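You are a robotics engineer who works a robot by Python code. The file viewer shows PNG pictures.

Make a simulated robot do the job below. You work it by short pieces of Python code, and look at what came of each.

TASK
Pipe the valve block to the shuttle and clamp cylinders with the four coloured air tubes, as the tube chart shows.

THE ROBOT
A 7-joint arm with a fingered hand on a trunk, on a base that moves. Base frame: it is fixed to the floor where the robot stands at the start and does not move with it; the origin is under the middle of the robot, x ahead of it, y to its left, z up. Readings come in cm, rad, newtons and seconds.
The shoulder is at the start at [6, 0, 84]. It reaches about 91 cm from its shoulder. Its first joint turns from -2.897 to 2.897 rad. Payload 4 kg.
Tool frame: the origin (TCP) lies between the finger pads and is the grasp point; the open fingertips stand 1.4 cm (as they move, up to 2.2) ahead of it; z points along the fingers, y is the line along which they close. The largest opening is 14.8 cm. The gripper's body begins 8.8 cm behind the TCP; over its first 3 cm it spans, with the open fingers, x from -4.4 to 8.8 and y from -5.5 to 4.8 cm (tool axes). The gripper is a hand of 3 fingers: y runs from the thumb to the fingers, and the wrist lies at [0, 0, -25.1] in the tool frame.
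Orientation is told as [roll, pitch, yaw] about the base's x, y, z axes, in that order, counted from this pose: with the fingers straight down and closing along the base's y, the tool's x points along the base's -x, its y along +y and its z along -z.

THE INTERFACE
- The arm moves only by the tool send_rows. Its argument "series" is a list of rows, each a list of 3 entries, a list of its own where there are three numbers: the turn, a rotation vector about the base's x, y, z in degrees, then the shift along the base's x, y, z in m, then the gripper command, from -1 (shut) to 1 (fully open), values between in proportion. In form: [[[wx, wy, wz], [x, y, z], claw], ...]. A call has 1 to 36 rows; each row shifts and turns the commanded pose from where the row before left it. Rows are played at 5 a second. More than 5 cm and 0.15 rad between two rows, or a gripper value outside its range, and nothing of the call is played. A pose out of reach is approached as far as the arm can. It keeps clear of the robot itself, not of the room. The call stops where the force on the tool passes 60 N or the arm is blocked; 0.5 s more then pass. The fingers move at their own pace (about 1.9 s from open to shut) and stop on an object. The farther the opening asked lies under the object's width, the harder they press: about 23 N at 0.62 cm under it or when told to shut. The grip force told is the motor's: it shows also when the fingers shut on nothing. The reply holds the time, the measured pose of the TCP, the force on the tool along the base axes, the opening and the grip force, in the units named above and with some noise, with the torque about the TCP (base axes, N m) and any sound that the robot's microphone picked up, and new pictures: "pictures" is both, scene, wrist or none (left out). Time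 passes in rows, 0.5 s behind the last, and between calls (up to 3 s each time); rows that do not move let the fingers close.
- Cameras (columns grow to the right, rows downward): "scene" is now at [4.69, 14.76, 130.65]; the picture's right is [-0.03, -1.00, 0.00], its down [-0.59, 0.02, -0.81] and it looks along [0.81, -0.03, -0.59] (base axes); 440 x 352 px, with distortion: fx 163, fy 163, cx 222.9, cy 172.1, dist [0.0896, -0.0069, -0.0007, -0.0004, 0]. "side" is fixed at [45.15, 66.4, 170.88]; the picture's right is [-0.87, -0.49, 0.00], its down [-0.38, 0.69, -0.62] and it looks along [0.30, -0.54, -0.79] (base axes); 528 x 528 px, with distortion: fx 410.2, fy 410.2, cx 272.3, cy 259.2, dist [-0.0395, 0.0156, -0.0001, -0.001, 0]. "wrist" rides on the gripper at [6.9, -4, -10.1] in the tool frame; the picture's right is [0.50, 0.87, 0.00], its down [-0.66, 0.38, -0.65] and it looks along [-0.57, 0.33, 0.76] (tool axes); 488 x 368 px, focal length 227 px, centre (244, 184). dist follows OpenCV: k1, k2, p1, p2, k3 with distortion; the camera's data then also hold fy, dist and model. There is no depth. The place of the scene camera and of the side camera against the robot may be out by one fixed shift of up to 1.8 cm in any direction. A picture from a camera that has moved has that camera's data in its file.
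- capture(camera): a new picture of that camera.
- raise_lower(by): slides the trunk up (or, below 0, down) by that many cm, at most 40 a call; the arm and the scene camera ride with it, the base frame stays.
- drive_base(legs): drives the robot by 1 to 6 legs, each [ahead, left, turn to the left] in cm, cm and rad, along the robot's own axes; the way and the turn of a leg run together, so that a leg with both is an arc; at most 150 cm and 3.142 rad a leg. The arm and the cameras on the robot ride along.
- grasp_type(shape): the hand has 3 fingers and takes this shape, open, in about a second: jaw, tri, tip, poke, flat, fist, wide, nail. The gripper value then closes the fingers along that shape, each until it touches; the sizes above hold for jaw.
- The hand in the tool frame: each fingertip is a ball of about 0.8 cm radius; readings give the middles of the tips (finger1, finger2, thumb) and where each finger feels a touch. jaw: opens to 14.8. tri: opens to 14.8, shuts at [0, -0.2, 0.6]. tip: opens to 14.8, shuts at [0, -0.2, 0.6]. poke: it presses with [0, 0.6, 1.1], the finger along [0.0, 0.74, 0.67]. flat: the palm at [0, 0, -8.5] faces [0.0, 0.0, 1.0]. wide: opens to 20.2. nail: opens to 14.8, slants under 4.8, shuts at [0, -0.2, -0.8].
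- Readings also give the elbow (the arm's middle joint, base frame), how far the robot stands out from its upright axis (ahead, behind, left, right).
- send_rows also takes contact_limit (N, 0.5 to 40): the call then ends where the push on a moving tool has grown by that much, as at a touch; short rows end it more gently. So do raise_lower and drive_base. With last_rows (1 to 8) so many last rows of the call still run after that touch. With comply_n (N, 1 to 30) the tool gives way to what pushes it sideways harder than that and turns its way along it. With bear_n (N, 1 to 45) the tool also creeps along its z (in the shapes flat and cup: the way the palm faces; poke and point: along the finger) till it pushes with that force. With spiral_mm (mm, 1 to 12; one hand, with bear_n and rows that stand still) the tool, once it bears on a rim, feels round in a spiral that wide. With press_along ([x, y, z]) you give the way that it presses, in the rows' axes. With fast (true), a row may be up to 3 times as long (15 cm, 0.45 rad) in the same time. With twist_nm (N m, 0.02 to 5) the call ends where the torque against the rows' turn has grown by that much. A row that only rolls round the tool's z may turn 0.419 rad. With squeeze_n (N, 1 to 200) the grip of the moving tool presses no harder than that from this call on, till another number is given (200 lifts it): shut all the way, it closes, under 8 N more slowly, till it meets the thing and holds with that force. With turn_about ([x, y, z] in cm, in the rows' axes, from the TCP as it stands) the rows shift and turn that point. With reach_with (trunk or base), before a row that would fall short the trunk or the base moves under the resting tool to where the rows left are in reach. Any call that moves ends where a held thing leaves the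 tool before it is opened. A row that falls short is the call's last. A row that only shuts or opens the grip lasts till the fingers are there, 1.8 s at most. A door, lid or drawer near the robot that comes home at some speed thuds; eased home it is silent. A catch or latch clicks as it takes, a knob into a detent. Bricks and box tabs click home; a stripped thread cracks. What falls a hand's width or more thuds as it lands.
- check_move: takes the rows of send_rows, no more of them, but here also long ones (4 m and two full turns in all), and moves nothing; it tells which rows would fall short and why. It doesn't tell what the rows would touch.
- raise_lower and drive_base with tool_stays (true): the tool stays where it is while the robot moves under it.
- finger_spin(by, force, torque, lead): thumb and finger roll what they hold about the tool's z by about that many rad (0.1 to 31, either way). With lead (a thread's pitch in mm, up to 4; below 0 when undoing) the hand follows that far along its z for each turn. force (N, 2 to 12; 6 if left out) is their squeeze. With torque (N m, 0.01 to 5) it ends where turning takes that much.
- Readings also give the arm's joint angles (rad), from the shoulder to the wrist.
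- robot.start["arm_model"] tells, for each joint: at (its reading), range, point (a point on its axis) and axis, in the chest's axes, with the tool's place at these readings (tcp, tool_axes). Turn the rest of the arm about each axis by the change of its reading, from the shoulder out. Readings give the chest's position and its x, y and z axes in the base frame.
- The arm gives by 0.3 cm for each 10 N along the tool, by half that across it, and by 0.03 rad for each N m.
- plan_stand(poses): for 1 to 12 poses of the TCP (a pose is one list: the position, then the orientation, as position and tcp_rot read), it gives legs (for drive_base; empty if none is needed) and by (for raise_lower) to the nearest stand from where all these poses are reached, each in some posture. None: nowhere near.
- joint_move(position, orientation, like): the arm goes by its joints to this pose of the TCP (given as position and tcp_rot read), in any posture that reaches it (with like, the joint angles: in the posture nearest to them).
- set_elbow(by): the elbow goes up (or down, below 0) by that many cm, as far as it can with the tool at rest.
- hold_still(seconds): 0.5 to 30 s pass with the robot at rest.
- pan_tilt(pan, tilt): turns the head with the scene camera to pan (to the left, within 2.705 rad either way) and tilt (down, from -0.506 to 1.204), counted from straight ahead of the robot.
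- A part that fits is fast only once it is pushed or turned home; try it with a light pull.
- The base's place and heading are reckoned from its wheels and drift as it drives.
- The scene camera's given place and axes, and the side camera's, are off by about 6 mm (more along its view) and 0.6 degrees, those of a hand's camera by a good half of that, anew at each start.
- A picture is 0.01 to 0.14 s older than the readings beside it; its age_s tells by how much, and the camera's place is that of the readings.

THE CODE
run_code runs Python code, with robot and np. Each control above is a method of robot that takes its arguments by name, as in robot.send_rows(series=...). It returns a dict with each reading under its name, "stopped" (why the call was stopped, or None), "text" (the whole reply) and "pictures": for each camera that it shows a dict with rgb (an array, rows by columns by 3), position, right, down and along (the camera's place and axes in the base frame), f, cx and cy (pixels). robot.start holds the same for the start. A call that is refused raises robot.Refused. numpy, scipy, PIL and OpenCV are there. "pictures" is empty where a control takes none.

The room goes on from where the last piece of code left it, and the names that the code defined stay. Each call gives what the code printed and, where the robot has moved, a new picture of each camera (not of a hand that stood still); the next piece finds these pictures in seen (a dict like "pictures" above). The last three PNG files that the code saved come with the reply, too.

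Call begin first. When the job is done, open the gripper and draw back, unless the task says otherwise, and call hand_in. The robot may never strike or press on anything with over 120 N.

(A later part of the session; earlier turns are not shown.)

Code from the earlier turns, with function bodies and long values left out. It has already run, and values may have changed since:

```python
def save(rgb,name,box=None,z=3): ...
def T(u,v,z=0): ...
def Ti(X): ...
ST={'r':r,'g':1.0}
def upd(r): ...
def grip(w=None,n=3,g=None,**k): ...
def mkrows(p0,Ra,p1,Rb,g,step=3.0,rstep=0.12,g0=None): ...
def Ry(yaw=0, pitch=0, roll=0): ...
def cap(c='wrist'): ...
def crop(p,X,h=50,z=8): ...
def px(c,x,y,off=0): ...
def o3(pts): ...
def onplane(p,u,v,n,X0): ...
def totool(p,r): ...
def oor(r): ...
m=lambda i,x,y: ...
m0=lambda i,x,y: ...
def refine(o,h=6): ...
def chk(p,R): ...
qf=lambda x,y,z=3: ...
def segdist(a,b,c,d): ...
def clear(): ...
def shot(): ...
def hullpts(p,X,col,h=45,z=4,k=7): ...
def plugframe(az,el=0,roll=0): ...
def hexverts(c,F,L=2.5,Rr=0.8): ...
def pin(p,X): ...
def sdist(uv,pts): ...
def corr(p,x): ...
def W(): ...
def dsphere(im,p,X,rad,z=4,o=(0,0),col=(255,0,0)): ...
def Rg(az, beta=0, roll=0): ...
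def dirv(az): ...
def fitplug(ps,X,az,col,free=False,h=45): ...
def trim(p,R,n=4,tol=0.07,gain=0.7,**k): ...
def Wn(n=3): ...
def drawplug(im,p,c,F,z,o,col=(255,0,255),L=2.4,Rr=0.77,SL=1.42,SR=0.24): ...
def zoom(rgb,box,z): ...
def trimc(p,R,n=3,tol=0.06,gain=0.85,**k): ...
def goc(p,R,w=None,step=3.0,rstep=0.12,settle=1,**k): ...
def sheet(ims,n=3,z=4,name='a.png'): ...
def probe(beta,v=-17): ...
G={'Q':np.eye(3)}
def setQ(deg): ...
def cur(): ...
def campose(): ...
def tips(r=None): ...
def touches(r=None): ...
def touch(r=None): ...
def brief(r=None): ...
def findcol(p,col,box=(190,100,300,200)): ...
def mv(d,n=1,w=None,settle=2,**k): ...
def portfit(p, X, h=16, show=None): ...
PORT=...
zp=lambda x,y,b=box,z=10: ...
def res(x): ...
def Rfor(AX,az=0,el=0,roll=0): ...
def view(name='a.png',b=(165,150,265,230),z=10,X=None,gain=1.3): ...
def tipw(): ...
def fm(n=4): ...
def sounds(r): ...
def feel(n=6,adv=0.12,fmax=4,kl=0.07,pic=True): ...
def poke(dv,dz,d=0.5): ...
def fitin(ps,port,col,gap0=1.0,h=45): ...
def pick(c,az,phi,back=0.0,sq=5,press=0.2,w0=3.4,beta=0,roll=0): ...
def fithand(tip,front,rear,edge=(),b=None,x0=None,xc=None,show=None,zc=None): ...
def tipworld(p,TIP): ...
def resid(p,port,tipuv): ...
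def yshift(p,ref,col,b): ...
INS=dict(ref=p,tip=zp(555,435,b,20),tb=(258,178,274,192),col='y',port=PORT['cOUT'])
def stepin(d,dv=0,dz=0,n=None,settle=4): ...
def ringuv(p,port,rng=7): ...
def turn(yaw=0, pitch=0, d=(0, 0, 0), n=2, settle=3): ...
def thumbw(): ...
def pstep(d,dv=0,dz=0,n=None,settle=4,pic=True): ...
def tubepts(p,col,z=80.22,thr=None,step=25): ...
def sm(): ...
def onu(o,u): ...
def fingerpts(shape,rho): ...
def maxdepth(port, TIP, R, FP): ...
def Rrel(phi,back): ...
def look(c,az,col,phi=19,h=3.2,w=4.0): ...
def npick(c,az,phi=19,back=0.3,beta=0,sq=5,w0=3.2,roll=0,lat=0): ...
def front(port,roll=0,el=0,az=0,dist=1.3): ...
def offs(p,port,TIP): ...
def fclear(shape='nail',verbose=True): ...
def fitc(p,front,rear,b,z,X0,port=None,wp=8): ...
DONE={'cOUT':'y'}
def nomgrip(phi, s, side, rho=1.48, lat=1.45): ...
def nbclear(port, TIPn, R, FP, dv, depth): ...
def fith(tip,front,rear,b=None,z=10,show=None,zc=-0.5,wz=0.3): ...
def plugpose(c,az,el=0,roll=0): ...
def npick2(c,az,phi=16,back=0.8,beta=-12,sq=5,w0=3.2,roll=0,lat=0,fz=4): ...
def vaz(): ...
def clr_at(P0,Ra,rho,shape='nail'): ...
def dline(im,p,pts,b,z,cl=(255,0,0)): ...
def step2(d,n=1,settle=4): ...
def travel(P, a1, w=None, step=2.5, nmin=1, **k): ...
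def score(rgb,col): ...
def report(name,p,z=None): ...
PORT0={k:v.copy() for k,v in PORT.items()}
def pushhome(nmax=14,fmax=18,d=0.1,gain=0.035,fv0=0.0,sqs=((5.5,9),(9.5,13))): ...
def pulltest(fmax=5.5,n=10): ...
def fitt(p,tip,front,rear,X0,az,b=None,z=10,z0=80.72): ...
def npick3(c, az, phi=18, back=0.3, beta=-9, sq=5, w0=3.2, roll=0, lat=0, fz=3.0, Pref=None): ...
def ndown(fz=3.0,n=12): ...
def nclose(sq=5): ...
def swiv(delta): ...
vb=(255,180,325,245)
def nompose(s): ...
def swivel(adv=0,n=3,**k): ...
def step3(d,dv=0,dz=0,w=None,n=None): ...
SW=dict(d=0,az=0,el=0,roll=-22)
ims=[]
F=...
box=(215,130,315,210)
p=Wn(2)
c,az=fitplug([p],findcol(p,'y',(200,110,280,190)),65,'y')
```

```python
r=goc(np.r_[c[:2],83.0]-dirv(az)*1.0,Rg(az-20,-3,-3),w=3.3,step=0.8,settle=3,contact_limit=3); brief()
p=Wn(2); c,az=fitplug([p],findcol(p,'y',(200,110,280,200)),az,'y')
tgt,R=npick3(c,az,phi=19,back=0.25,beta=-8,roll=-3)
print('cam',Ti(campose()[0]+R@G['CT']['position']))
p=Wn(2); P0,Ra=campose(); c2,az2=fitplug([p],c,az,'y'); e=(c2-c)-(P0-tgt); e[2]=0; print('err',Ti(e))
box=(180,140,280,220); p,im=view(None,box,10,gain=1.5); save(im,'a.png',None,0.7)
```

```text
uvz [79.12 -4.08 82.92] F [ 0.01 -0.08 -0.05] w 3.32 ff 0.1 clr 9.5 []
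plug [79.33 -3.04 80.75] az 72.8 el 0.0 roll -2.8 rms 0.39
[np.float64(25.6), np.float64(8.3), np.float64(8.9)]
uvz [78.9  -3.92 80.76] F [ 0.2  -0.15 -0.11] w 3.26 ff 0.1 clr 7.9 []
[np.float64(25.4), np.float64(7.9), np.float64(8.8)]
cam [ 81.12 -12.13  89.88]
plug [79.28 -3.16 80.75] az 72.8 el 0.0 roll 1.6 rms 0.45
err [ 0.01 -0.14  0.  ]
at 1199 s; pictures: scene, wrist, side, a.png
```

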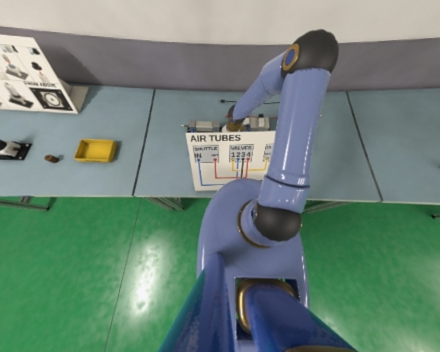

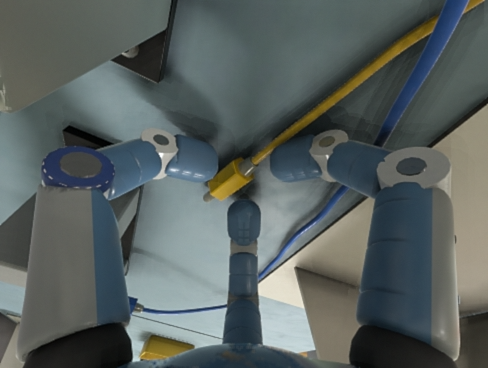

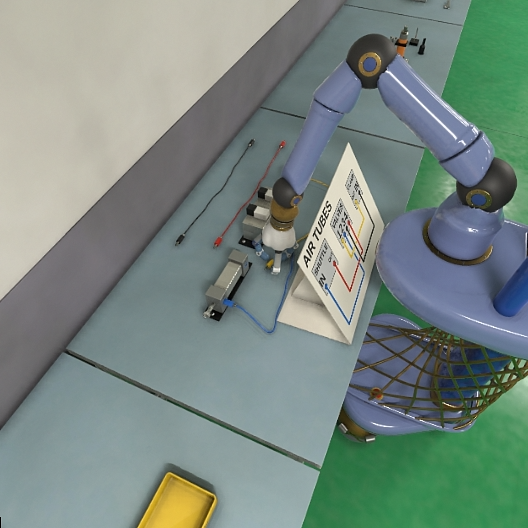

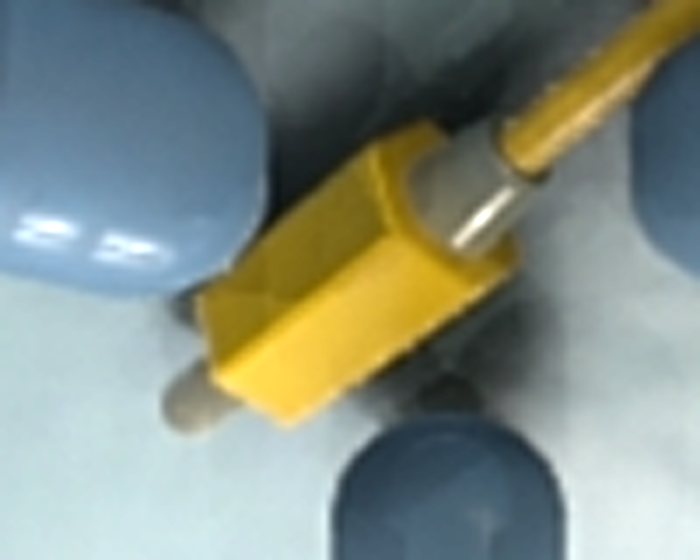

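```python
mv(e*0.9,1)
ndown(3.0); ims=nclose(); sheet(ims,3,2)
box=(180,145,280,225); p,im=view('b.png',box,10,gain=1.5); print(clear())
```

```text
z 80.69 [-0.27 -0.01  0.09] ---
   z 80.36 [-0.21  0.14  0.04] ---
   z 80.27 [ 0.   -0.63  0.98] x--
   z 80.24 [-0.27 -0.43  2.45] x--
   z 80.22 [ 0.52 -0.46  5.43] x--
uvz [78.83 -3.95 80.15] F [-0.15  0.03  3.66] w 1.64 ff 5.0 clr 7.6 []
   tips [[0.03, -1.35, -1.01], [1.39, 0.55, -0.91], [-1.43, 0.84, -0.9]] touch [[-0.2, -0.63, -0.8], [0.79, 0.73, -0.52], [-0.92, 0.5, -0.64]]
uvz [78.94 -4.03 82.31] F [ 0.21  0.05 -0.09] w 1.57 ff 5.3 clr 8.4 []
   tips [[0.03, -1.35, -1.01], [1.33, 0.52, -0.92], [-1.43, 0.84, -0.9]] touch [[-0.33, -0.64, -0.79], [0.65, 0.75, -0.35], [-0.89, 0.51, -0.57]]
[np.float64(25.8), np.float64(8.4), np.float64(8.9)]
at 1210 s; pictures: scene, wrist, side, a.png, b.png
```

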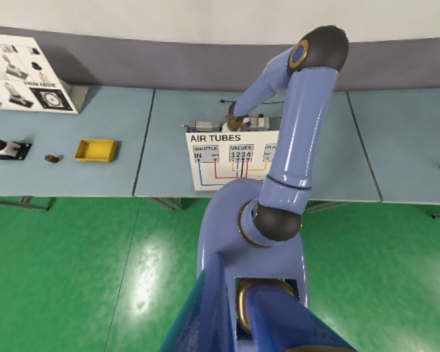

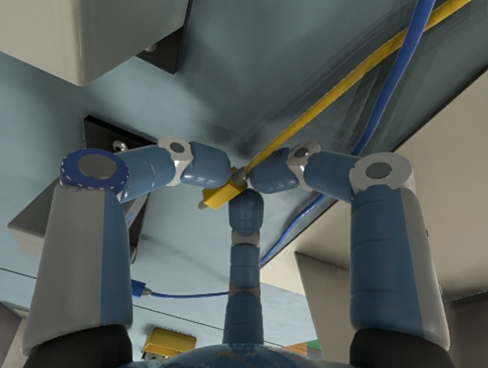

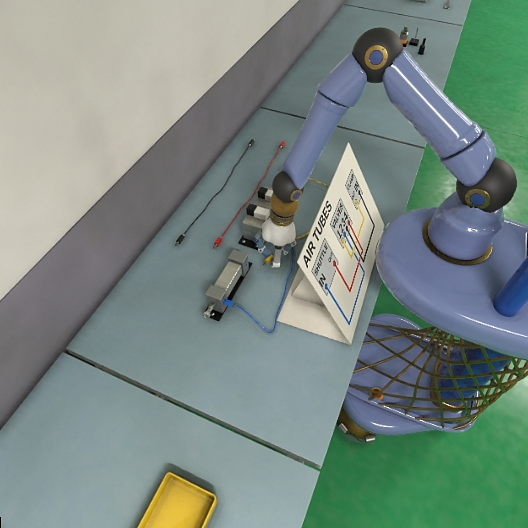

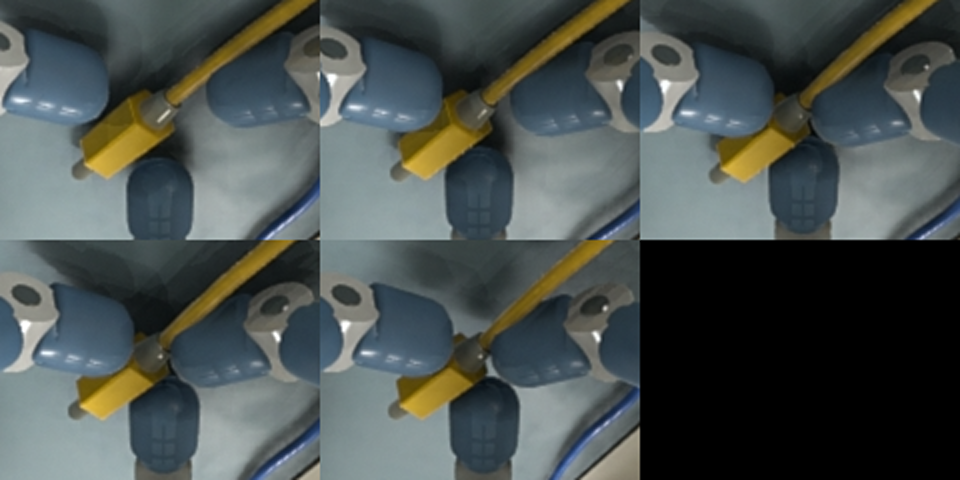

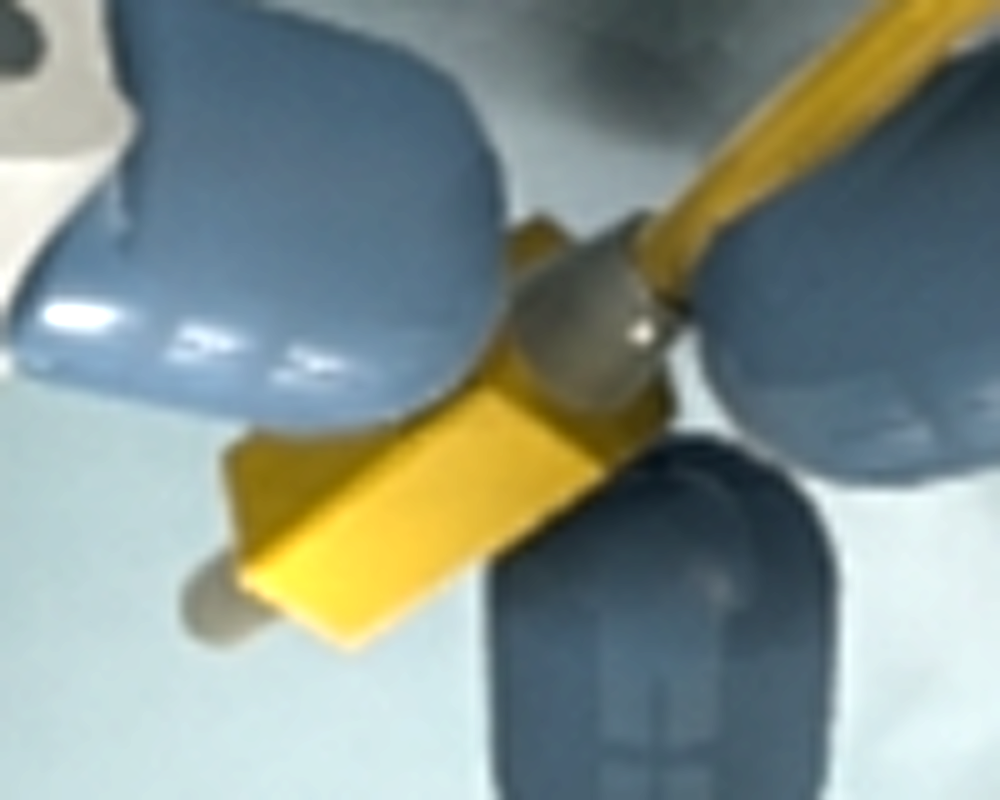

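```python
TIP,AX=fith((222,602),[(222,458),(238,580),(352,652)],[(490,385),(607,468),(678,412),(543,212)],zc=-0.35,wz=1)
PP=np.array([-0.1,0.62,-0.45]); FP=fingerpts('nail',[1.45,1.65,1.35])
for dl in (0,5,10,15):
    T2,A2=swiv(dl); print(dl,[(ro,round(float(maxdepth(PORT0['v1'],T2,Rfor(A2,0,0,ro),FP)),2),round(float(nbclear(PORT0['v1'],T2,Rfor(A2,0,0,ro),FP,-3.85,0.8)),1)) for ro in (0,-5,-10,-15,-20,-25)])
r=goc(*plugpose(T(79.2,-6,84.0),45,-3,-6),step=0.7,rstep=0.08,contact_limit=3); brief(); print(clear())
r=goc(*plugpose(T(79.0,-9.5,84.3),18,-2,-12),step=0.7,rstep=0.08,contact_limit=3); brief(); print(clear())
r=goc(*plugpose(T(79.0,-11.2,84.3),0,0,-15),step=0.5,rstep=0.08,contact_limit=3,settle=3); brief(); print(clear())
p,im=view('b.png',box,10,gain=1.5); report('v1',p); touch()
```

```text
c [ 0.01  1.27 -0.46] yaw(+right) -20.2 pitch(+down) 10.2 roll 4.1 +- [0.05 0.04 0.07 0.41 0.49 0.75] rms 0.25 tip [0.91 3.71 0.01] s [5.15 2.96 3.61] lat [0.93 1.55 1.24]
0 [(0, 0.12, -0.5), (-5, 0.22, -0.2), (-10, 0.29, 0.1), (-15, 0.31, 0.4), (-20, 0.33, 0.6), (-25, 0.33, 0.9)]
5 [(0, 0.51, -0.5), (-5, 0.58, -0.2), (-10, 0.61, 0.1), (-15, 0.64, 0.4), (-20, 0.66, 0.6), (-25, 0.65, 0.9)]
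10 [(0, 0.86, -0.5), (-5, 0.93, -0.2), (-10, 0.98, 0.1), (-15, 1.02, 0.4), (-20, 1.02, 0.7), (-25, 1.01, 0.9)]
15 [(0, 1.23, -0.4), (-5, 1.28, -0.2), (-10, 1.31, 0.1), (-15, 1.33, 0.4), (-20, 1.34, 0.7), (-25, 1.32, 1.0)]
uvz [78.19 -6.62 83.42] F [ 0.21  0.98 -1.3 ] w 1.57 ff 4.7 clr 6.2 []
[np.float64(28.2), np.float64(6.3), np.float64(6.2)]
uvz [77.76 -9.34 83.67] F [ 0.31  0.07 -0.7 ] w 1.51 ff 3.3 clr 5.2 []
[np.float64(28.7), np.float64(5.3), np.float64(5.2)]
uvz [ 77.94 -11.08  83.62] F [ 0.14 -0.09 -0.04] w 1.51 ff 3.1 clr 5.9 []
[np.float64(28.2), np.float64(5.9), np.float64(6.1)]
v1 old [ 83.98 -11.21  84.27] new [ 83.97 -11.37  84.27] q 1.00
   tips [[0.11, -1.31, -0.86], [1.34, 0.53, -0.95], [-1.39, 0.84, -0.76]] touch [[-0.31, -0.69, -0.7], [0.64, 0.68, -0.27], [-0.93, 0.71, -0.7]]
at 1215 s; pictures: scene, wrist, side, b.png
```

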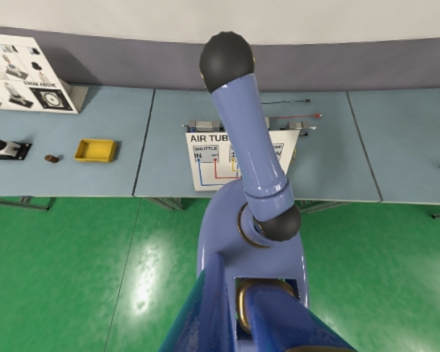

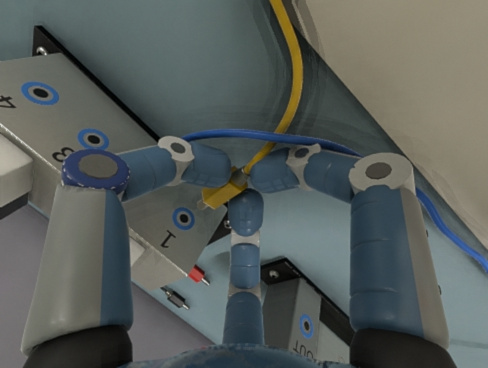

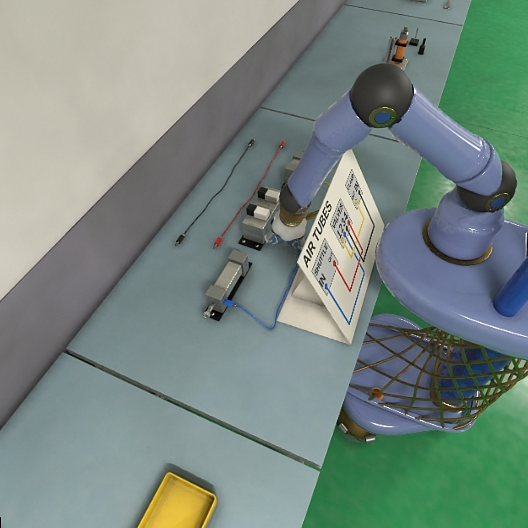

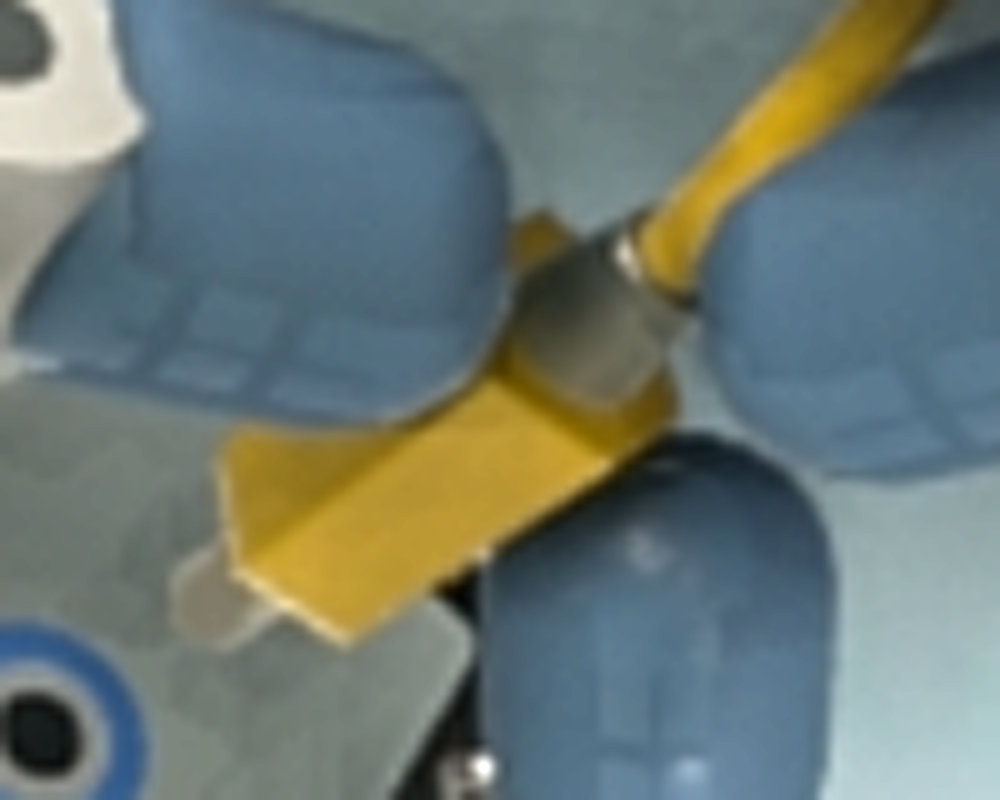

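```python
TIP,AX=fith((215,600),[(216,452),(234,572),(348,647)],[(493,378),(613,462),(680,408),(545,208)],zc=-0.4,wz=1)
PORT['v1']=T(83.98,-11.3,84.27)
def enter(name,col,az,roll,tb,vb_,el=0):
    global vb,ims
    R=Rfor(AX,az,el,roll); tgt=PORT[name]-dirv(0)*1.1-R@TIP
    r=goc(tgt,R,step=0.4,rstep=0.06,settle=3,contact_limit=3); brief(); print(clear())
    if r['stopped'] or oor(r): return
    p=Wn(3); vb=vb_
    INS.update(ref=p,tip=pin(G['CT'],TIP-0.25*AX)[0],tb=tb,col=col,port=PORT[name]); ims=[]
    o,q=offs(p,INS['port'],TIP); print(o,q)
    stepin(o[0]-0.7,o[1],o[2]); o,q=offs(Wn(3),INS['port'],TIP); print(o,q)
    stepin(o[0]-0.35,o[1]*0.8,o[2]*0.8); o,q=offs(Wn(3),INS['port'],TIP); print(o,q)
    F=stepin(0.12,o[1]*0.6,o[2]*0.5)
    for i in range(7):
        b_=INS['ab']; dv=0 if abs(b_[1])<0.08 or b_[0]>-0.1 else -b_[1]*0.5
        F=stepin(0.12,dv)
        if abs(F[0])>1.5 or INS['ab'][0]>0.08: break
    SW.update(d=0,az=az,el=el,roll=roll)
enter('v1','y',3,-15,(199,188,222,212),(165,175,235,240)); sheet(ims,4,1); touch()
```

```text
c [-0.03  1.25 -0.47] yaw(+right) -19.2 pitch(+down) 9.5 roll 4.0 +- [0.05 0.04 0.07 0.41 0.5  0.75] rms 0.22 tip [ 0.82  3.7  -0.03] s [5.04 2.94 3.51] lat [0.98 1.6  1.15]
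uvz [ 79.18 -11.22  83.41] F [ 0.11  0.16 -0.35] w 1.51 ff 3.8 clr 6.8 []
[np.float64(27.7), np.float64(6.8), np.float64(7.1)]
[ 1.08 -0.07  0.16] 0.9991850067854353
step 0.38 -0.07 0.16 F [ 0.09  0.29 -0.07] w 1.51 ff 3.9 slip [0. 0.] a,b [-1.02 -0.02] q 0.87 [] T xxx
[ 0.75  0.01 -0.02] 0.8726526030377616
step 0.40 0.01 -0.01 F [ 0.05 -0.05 -0.36] w 1.51 ff 2.8 slip [0.   0.12] a,b [-0.53  0.14] q 0.83 [] T xxx
[ 0.26 -0.14  0.02] 0.8354400490634809
step 0.12 -0.09 0.01 F [ 0.15  0.01 -0.39] w 1.51 ff 3.2 slip [0.12 0.  ] a,b [-0.36  0.03] q 0.82 [] T xxx
step 0.12 0.00 0.00 F [-0.28  0.04 -0.48] w 1.51 ff 3.7 slip [0.12 0.  ] a,b [-0.29 -0.07] q 0.80 [] T xxx
step 0.12 0.00 0.00 F [0.08 0.22 0.08] w 1.51 ff 3.7 slip [0.25 0.  ] a,b [-0.11 -0.02] q 0.75 [] T xxx
step 0.12 0.00 0.00 F [-0.07  0.05 -0.38] w 1.5 ff 3.5 slip [0.75 0.  ] a,b [0.01 0.01] q 0.69 [] T xxx
step 0.12 0.00 0.00 F [-1.34  0.06 -0.79] w 1.48 ff 3.8 slip [ 1.   -0.25] a,b [0.14 0.01] q 0.66 [] T xxx
   tips [[0.11, -1.31, -0.86], [1.32, 0.49, -0.95], [-1.39, 0.84, -0.76]] touch [[-0.29, -0.64, -0.72], [0.67, 0.71, -0.29], [-0.89, 0.66, -0.62]]
at 1225 s; pictures: scene, wrist, side, a.png
```

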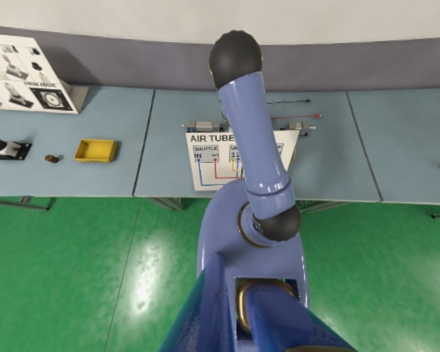

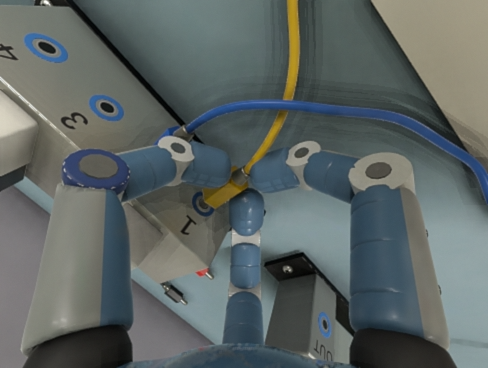

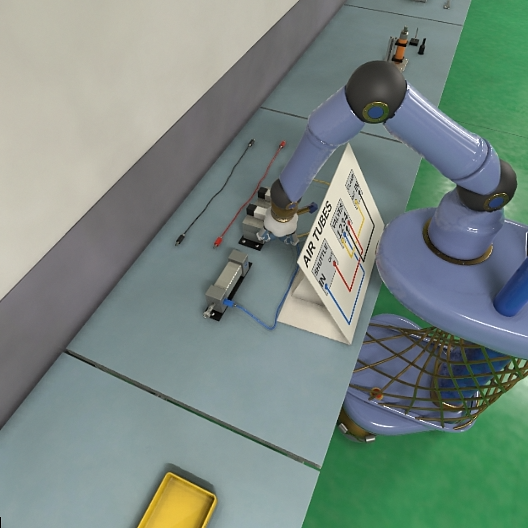

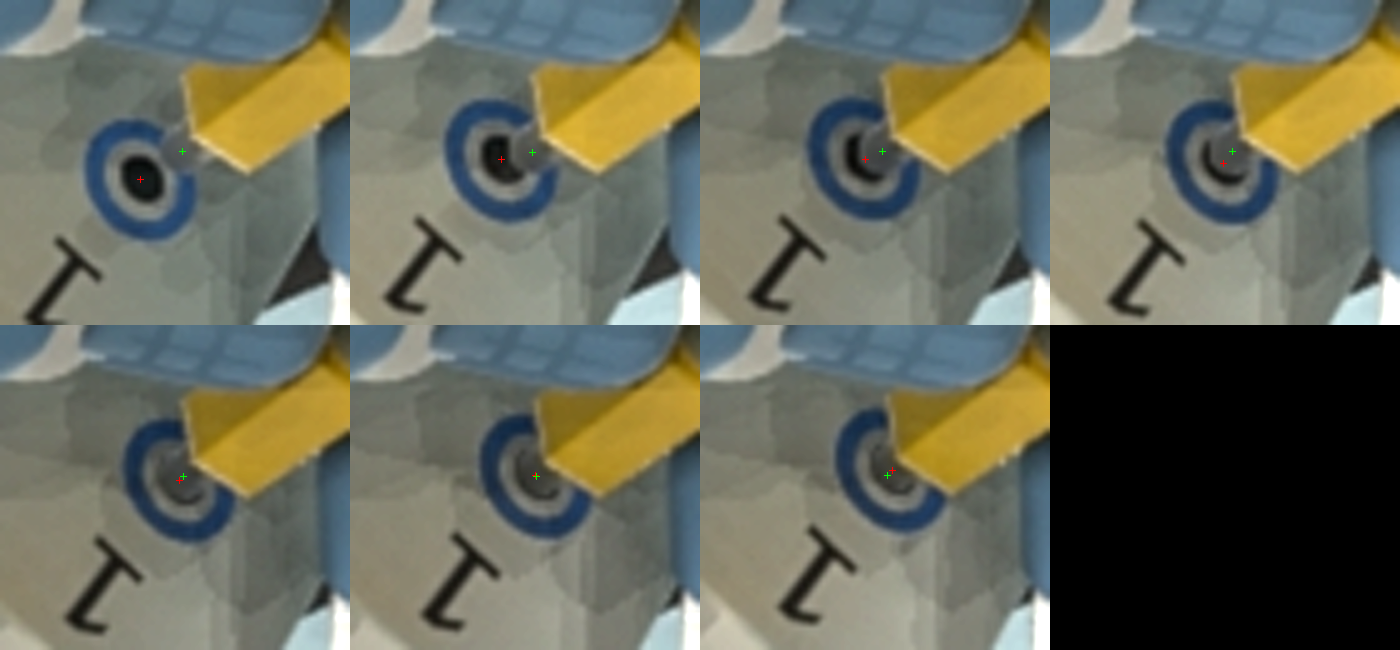

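```python
vb2=(175,150,275,230); ims=[]
swivel(d=3,az=2,adv=0.02)
swivel(d=6,az=0,adv=0.04)
swivel(d=10,az=-2,adv=0.04)
sheet(ims,3,1); touch(); p,im=view('b.png',box,10,gain=1.5); fclear()
```

```text
swivel {'d': 3, 'az': 2, 'el': 0, 'roll': -15} F [-0.65 -0.58  0.11] w 1.49 ff 3.4 []  [np.float64(8.2), np.float64(8.6)]
swivel {'d': 6, 'az': 0, 'el': 0, 'roll': -15} F [-1.46 -0.85  0.14] w 1.44 ff 3.5 []  [np.float64(8.4), np.float64(8.9)]
swivel {'d': 10, 'az': -2, 'el': 0, 'roll': -15} F [-1.49 -1.17  0.27] w 1.38 ff 4.9 []  [np.float64(8.6), np.float64(9.1)]
   tips [[0.02, -1.24, -0.95], [1.34, 0.5, -0.89], [-1.39, 0.84, -0.76]] touch [[-0.19, -0.62, -0.65], [0.69, 0.71, -0.29], [-0.85, 0.76, -0.43]]
[(0.57, 0, 8, array([82.71, -7.97, 84.5 ])), (1.56, 0, 12, array([ 81.58, -14.44,  87.32])), (4.03, 0, 0, array([ 79.24, -10.67,  84.03]))]
at 1229 s; pictures: scene, wrist, side, a.png, b.png
```

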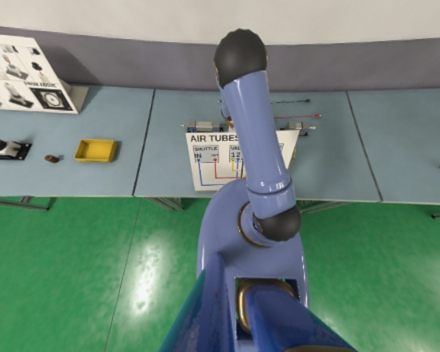

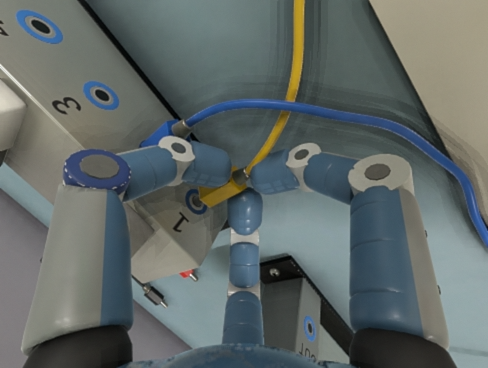

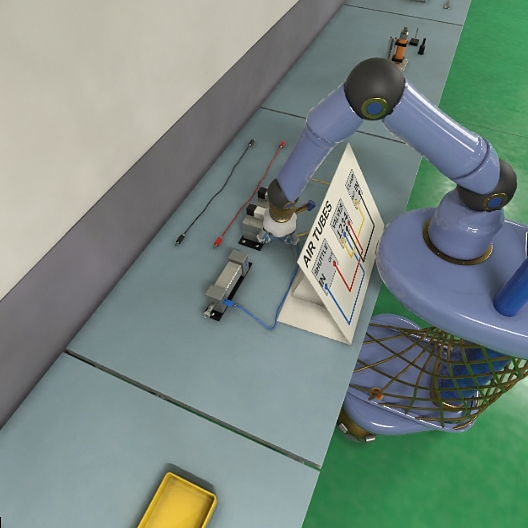

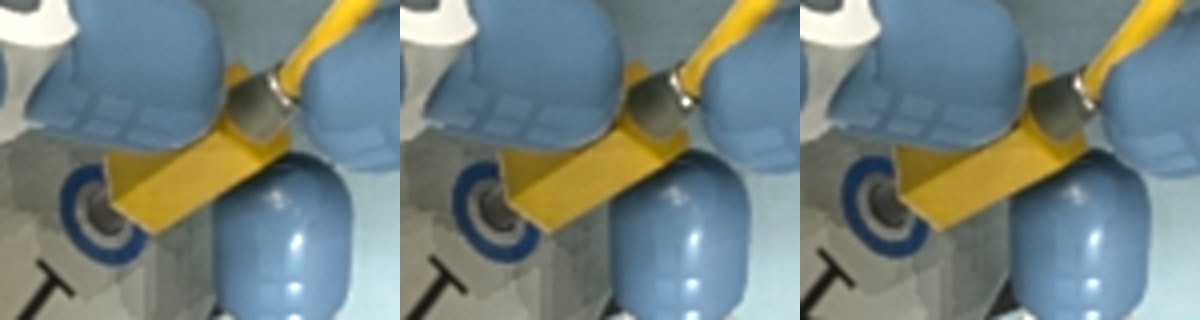

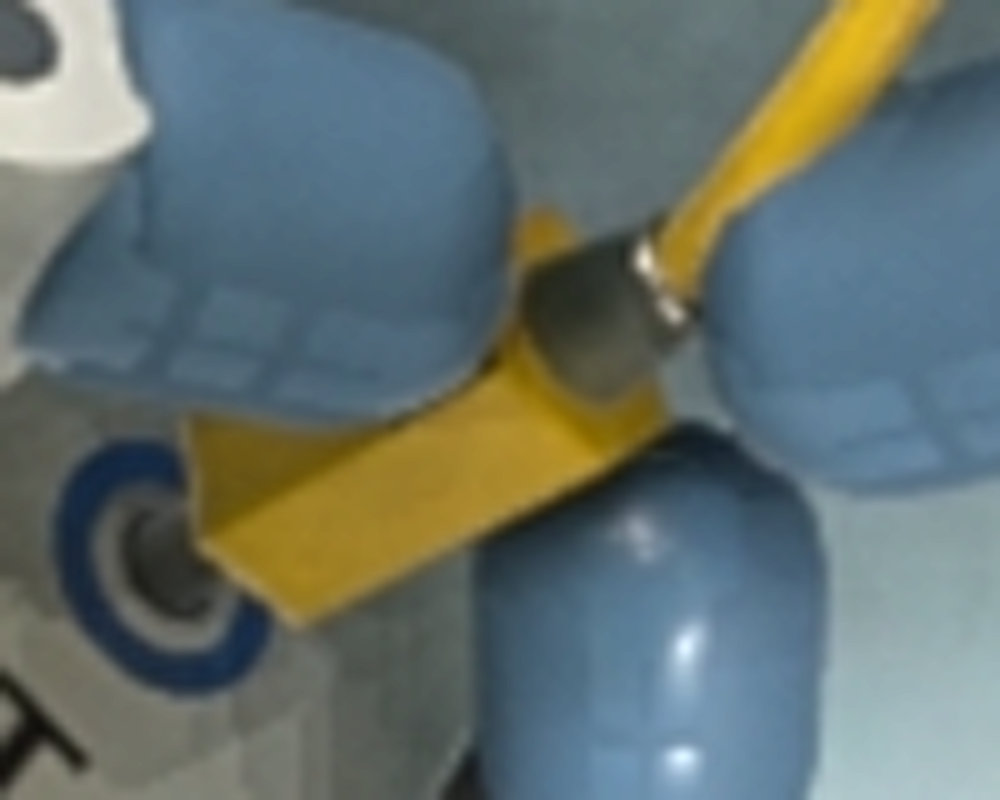

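```python
c_,F_=fitc(p,[(182,415),(200,545),(298,630)],[(498,372),(603,462),(668,412),(542,207)],box,10,PORT['v1']-T(2.2,0,0),PORT['v1'])
def align(F_,L=3.2,k=0.9):
    a=Ti(F_[:,0]*100)/100; return a[1]*L*k,a[2]*L*k
dv,dz=align(F_); print(dv,dz)
ims=[]
F=step3(0.03,dv,dz,n=2)
for i in range(6):
    F=step3(0.1)
    if F[0]<-5.2: break
sheet(ims,4,1); touch(); p,im=view('b.png',box,10,gain=1.5); fclear()
```

```text
c [ 81.73 -11.31  84.25] az,el,roll [  0.6    0.48 -13.32] +- [0.42 0.72 0.81] rms 0.29 gap 1.06
0.029912019416106633 0.023926771434209574
step 0.03 0.03 0.02 F [-2.9  -1.68  0.25] w 1.37 ff 5.2 [] xxx 
step 0.10 0.00 0.00 F [-3.75 -1.49  0.27] w 1.35 ff 4.8 [] xxx 
step 0.10 0.00 0.00 F [-3.82 -1.72  0.45] w 1.35 ff 5.3 [] xxx 
step 0.10 0.00 0.00 F [-3.54 -1.28 -0.01] w 1.34 ff 4.7 [] xxx 
step 0.10 0.00 0.00 F [-3.66 -1.66  0.55] w 1.34 ff 4.4 [] xxx 
step 0.10 0.00 0.00 F [-5.04 -1.65  0.15] w 1.34 ff 4.9 [] xxx 
step 0.10 0.00 0.00 F [-7.05 -1.96  0.36] w 1.34 ff 5.0 [] xxx 
   tips [[0.11, -1.19, -0.83], [1.16, 0.49, -0.92], [-1.39, 0.84, -0.76]] touch [[-0.19, -0.67, -0.69], [0.47, 0.64, -0.31], [-0.79, 0.67, -0.39]]
[(0.03, 0, 8, array([83.22, -8.17, 84.65])), (0.97, 0, 11, array([ 82.17, -14.41,  87.05])), (3.38, 0, 0, array([ 79.89, -10.75,  84.18]))]
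at 1237 s; pictures: scene, wrist, side, a.png, b.png
```

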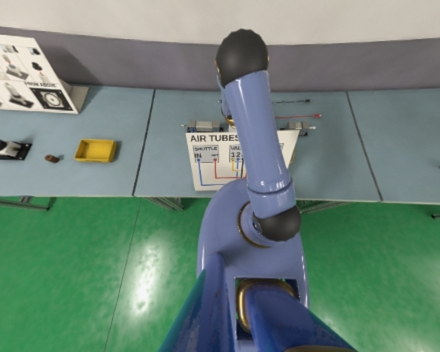

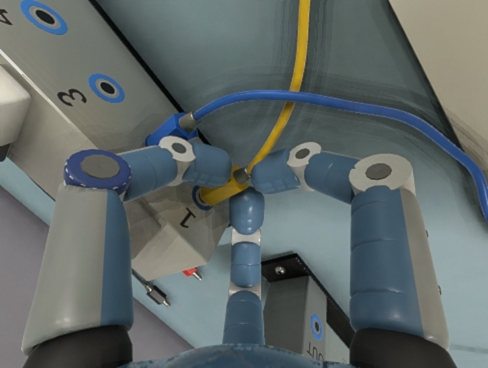

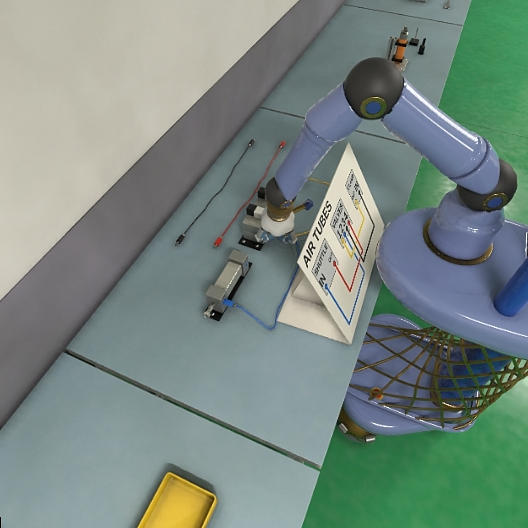

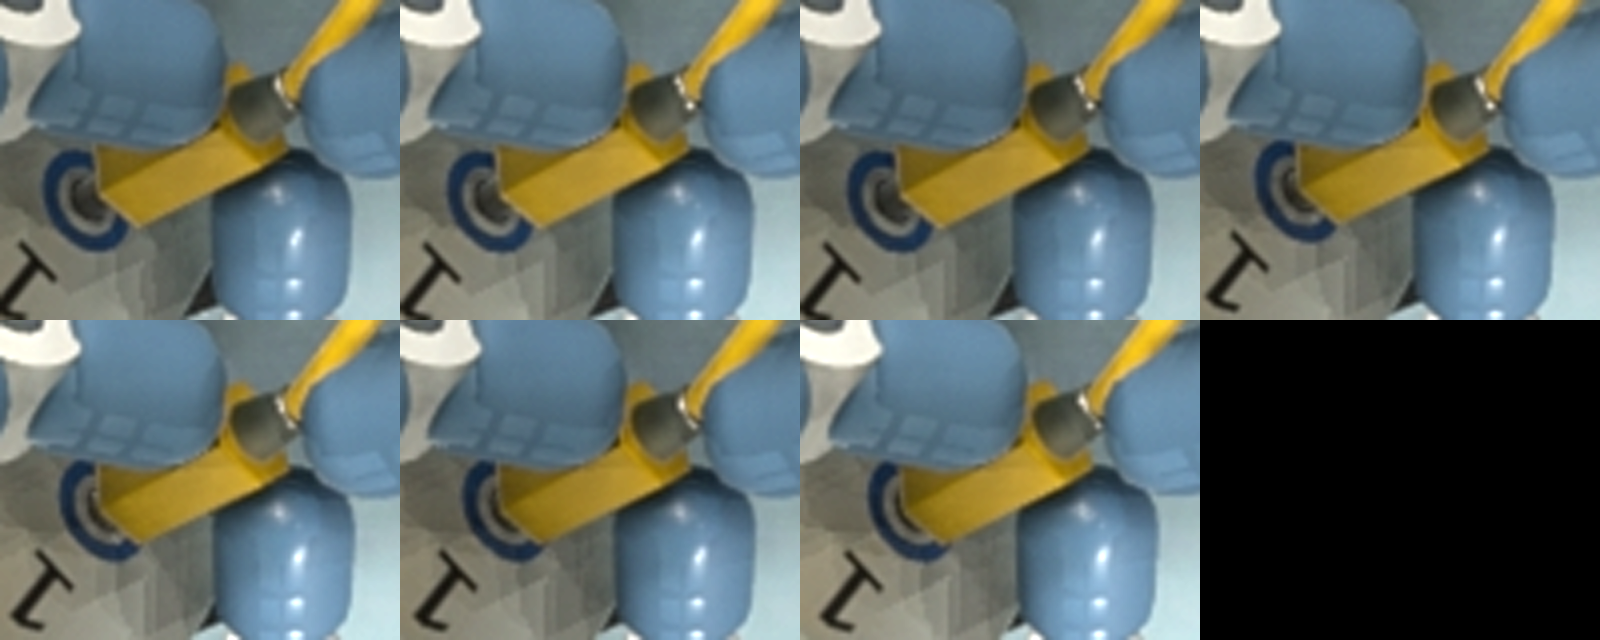

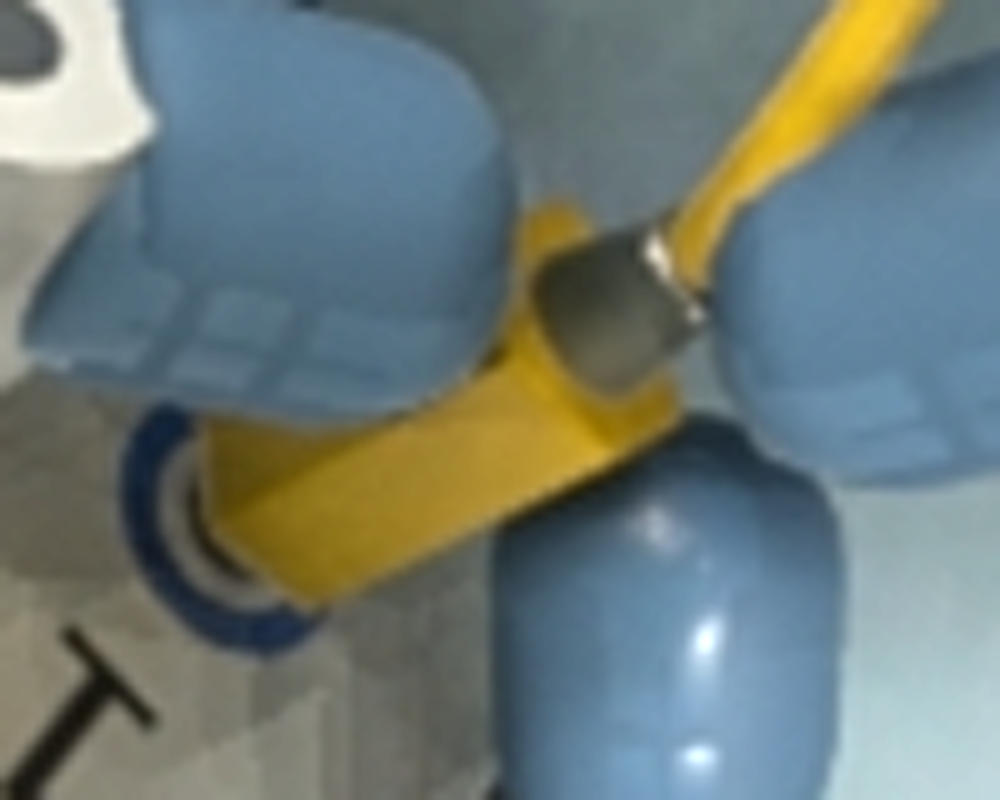

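```python
ims=[]
F=step3(-0.25,n=2)
r=grip(2.0,n=4); brief(); touch()
r=mv(T(-0.45,0,0),2,w=2.4); brief()
swivel(d=16,az=0,adv=-0.55)
F=step3(0,0,-0.12); touch(); fclear()
r=grip(1.4,n=3,squeeze_n=7); brief(); touch(); ims.append(view(None,vb2,4,gain=1.5)[1])
r=grip(0.3,n=4); brief(); touch(); ims.append(view(None,vb2,4,gain=1.5)[1])
sheet(ims,3,1); fclear()
```

```text
step -0.25 0.00 0.00 F [ 0.34 -1.42  0.4 ] w 1.35 ff 5.4 [] xxx 
uvz [ 81.01 -11.06  83.57] F [ 0.32 -0.5   0.54] w 2.05 ff 0.2 clr 9.0 []
   tips [[0.03, -1.83, -0.78], [1.6, 0.88, -0.74], [-1.56, 0.91, -0.84]] touch [None, None, [-0.88, 0.76, -0.54]]
uvz [ 80.5  -11.1   83.58] F [-0.27  0.09 -0.18] w 2.42 ff 0.2 clr 8.6 []
swivel {'d': 16, 'az': 0, 'el': 0, 'roll': -15} F [0.25 0.16 0.35] w 2.42 ff 0.2 []  [np.float64(7.9), np.float64(8.2)]
step 0.00 0.00 -0.12 F [0.06 0.16 0.27] w 2.42 ff 0.0 [] --- 
   tips [[-0.03, -2.01, -0.75], [1.8, 1.05, -0.72], [-1.87, 1.01, -0.77]] touch [None, None, None]
[(1.46, 0, 8, array([82.1 , -7.26, 84.24])), (1.35, 0, 12, array([ 81.78, -14.71,  87.31])), (5.36, 0, 0, array([ 77.91, -10.95,  83.82]))]
uvz [ 79.99 -11.1   83.49] F [-0.84 -0.09  0.29] w 1.38 ff 0.0 clr 7.9 []
   tips [[-0.04, -1.64, -0.62], [1.33, 0.89, -0.75], [-1.37, 0.75, -0.7]] touch [None, None, [-0.87, 1.22, -0.52]]
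uvz [ 80.01 -11.13  83.48] F [-1.61 -0.86  0.59] w 0.6 ff 3.4 clr 7.9 []
   tips [[0.07, -1.07, -0.88], [0.84, 0.42, -0.93], [-0.95, 0.51, -0.79]] touch [None, [0.25, 0.59, -0.38], [-0.48, 0.66, -0.62]]
[(1.69, 0, 10, array([81.55, -7.9 , 84.71])), (1.71, 0, 13, array([ 81.44, -14.15,  87.49])), (4.47, 0, 0, array([ 78.8 , -10.98,  84.01]))]
at 1246 s; pictures: scene, wrist, side, a.png
```

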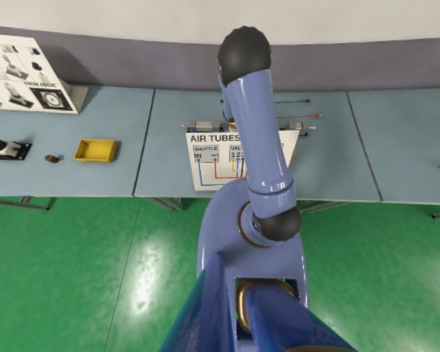

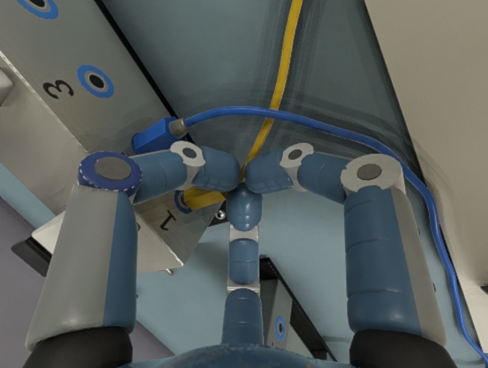

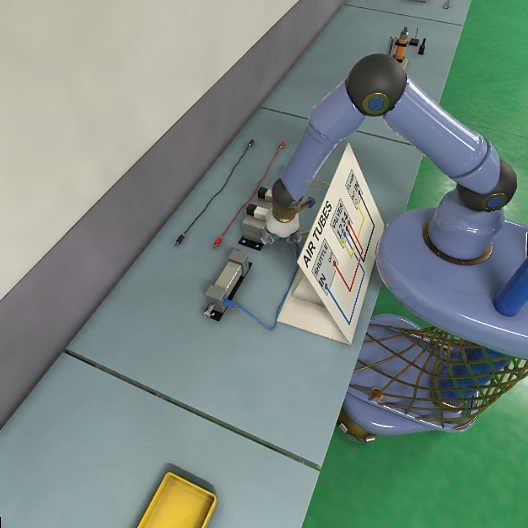

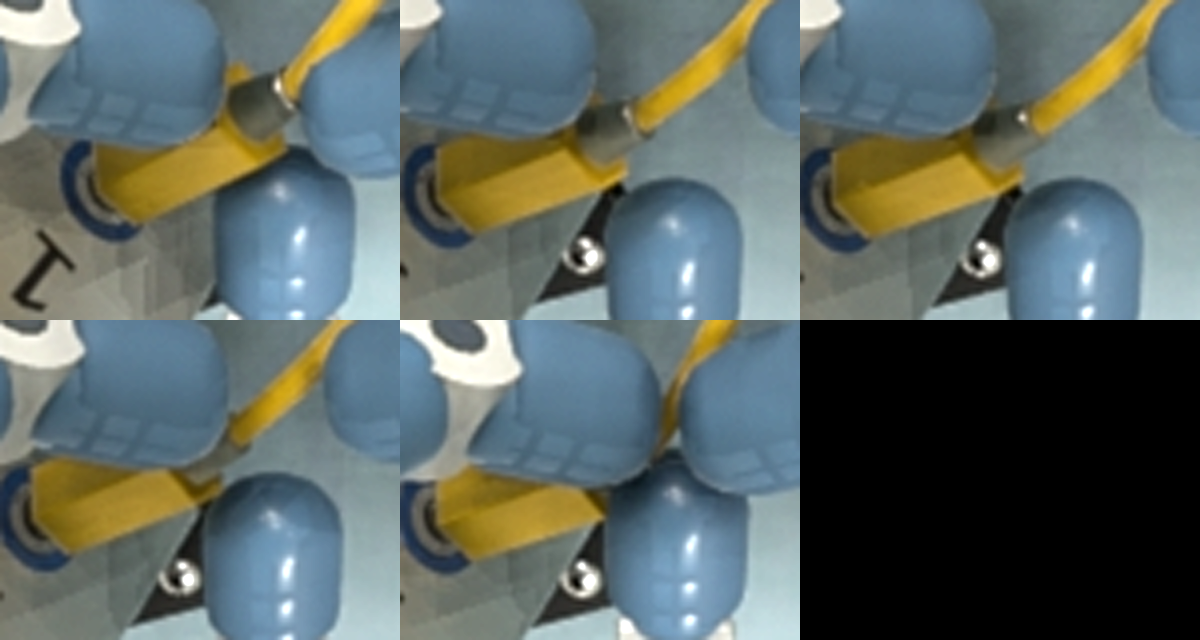

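```python
def push2(n=12,fmax=18,d=0.12,g=0.035):
    F=Ti(ST['r']['mean force'])
    for i in range(n):
        dz=lambda f:0 if abs(f)<0.5 else float(np.clip(f*g,-.07,.07))
        F=step3(d,dz(F[1]),dz(F[2]))
        if sounds(ST['r']): return True
        if F[0]<-fmax: break
    return False
ims=[]; ok=push2(9); touch(); sheet(ims,5,1); fclear()
```

```text
step 0.12 -0.03 0.02 F [-2.26 -0.75  0.21] w 0.56 ff 4.6 [] -xx 
step 0.12 -0.03 0.00 F [-5.09 -0.52 -0.42] w 0.56 ff 5.1 [] -xx 
step 0.12 -0.02 0.00 F [-5.52 -0.74 -0.28] w 0.56 ff 5.3 [] -xx 
step 0.12 -0.03 0.00 F [-7.65 -0.55  0.12] w 0.55 ff 4.7 [] -xx 
step 0.12 -0.02 0.00 F [-9.36 -0.81 -0.15] w 0.55 ff 5.0 [] -xx 
step 0.12 -0.03 0.00 F [-11.35  -0.86   0.42] w 0.55 ff 4.8 [] -xx 
step 0.12 -0.03 0.00 F [-12.36  -1.04   0.29] w 0.55 ff 4.7 [] -xx 
step 0.12 -0.04 0.00 F [-13.43  -0.58   1.02] w 0.55 ff 4.9 [] -xx 
step 0.12 -0.02 0.04 F [-9.67 -0.89  0.39] w 0.55 ff 4.8 ['heard: snap'] -xx 
   tips [[-0.06, -0.84, -0.85], [0.88, 0.13, -1.01], [-0.93, 0.56, -0.86]] touch [None, [0.38, 0.39, -0.71], [-0.33, 0.7, -0.49]]
[(0.86, 0, 11, array([82.4 , -7.96, 85.09])), (0.99, 0, 13, array([ 82.18, -14.49,  87.56])), (3.47, 0, 0, array([ 79.8 , -11.31,  84.12]))]
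at 1256 s; pictures: scene, wrist, side, a.png
```

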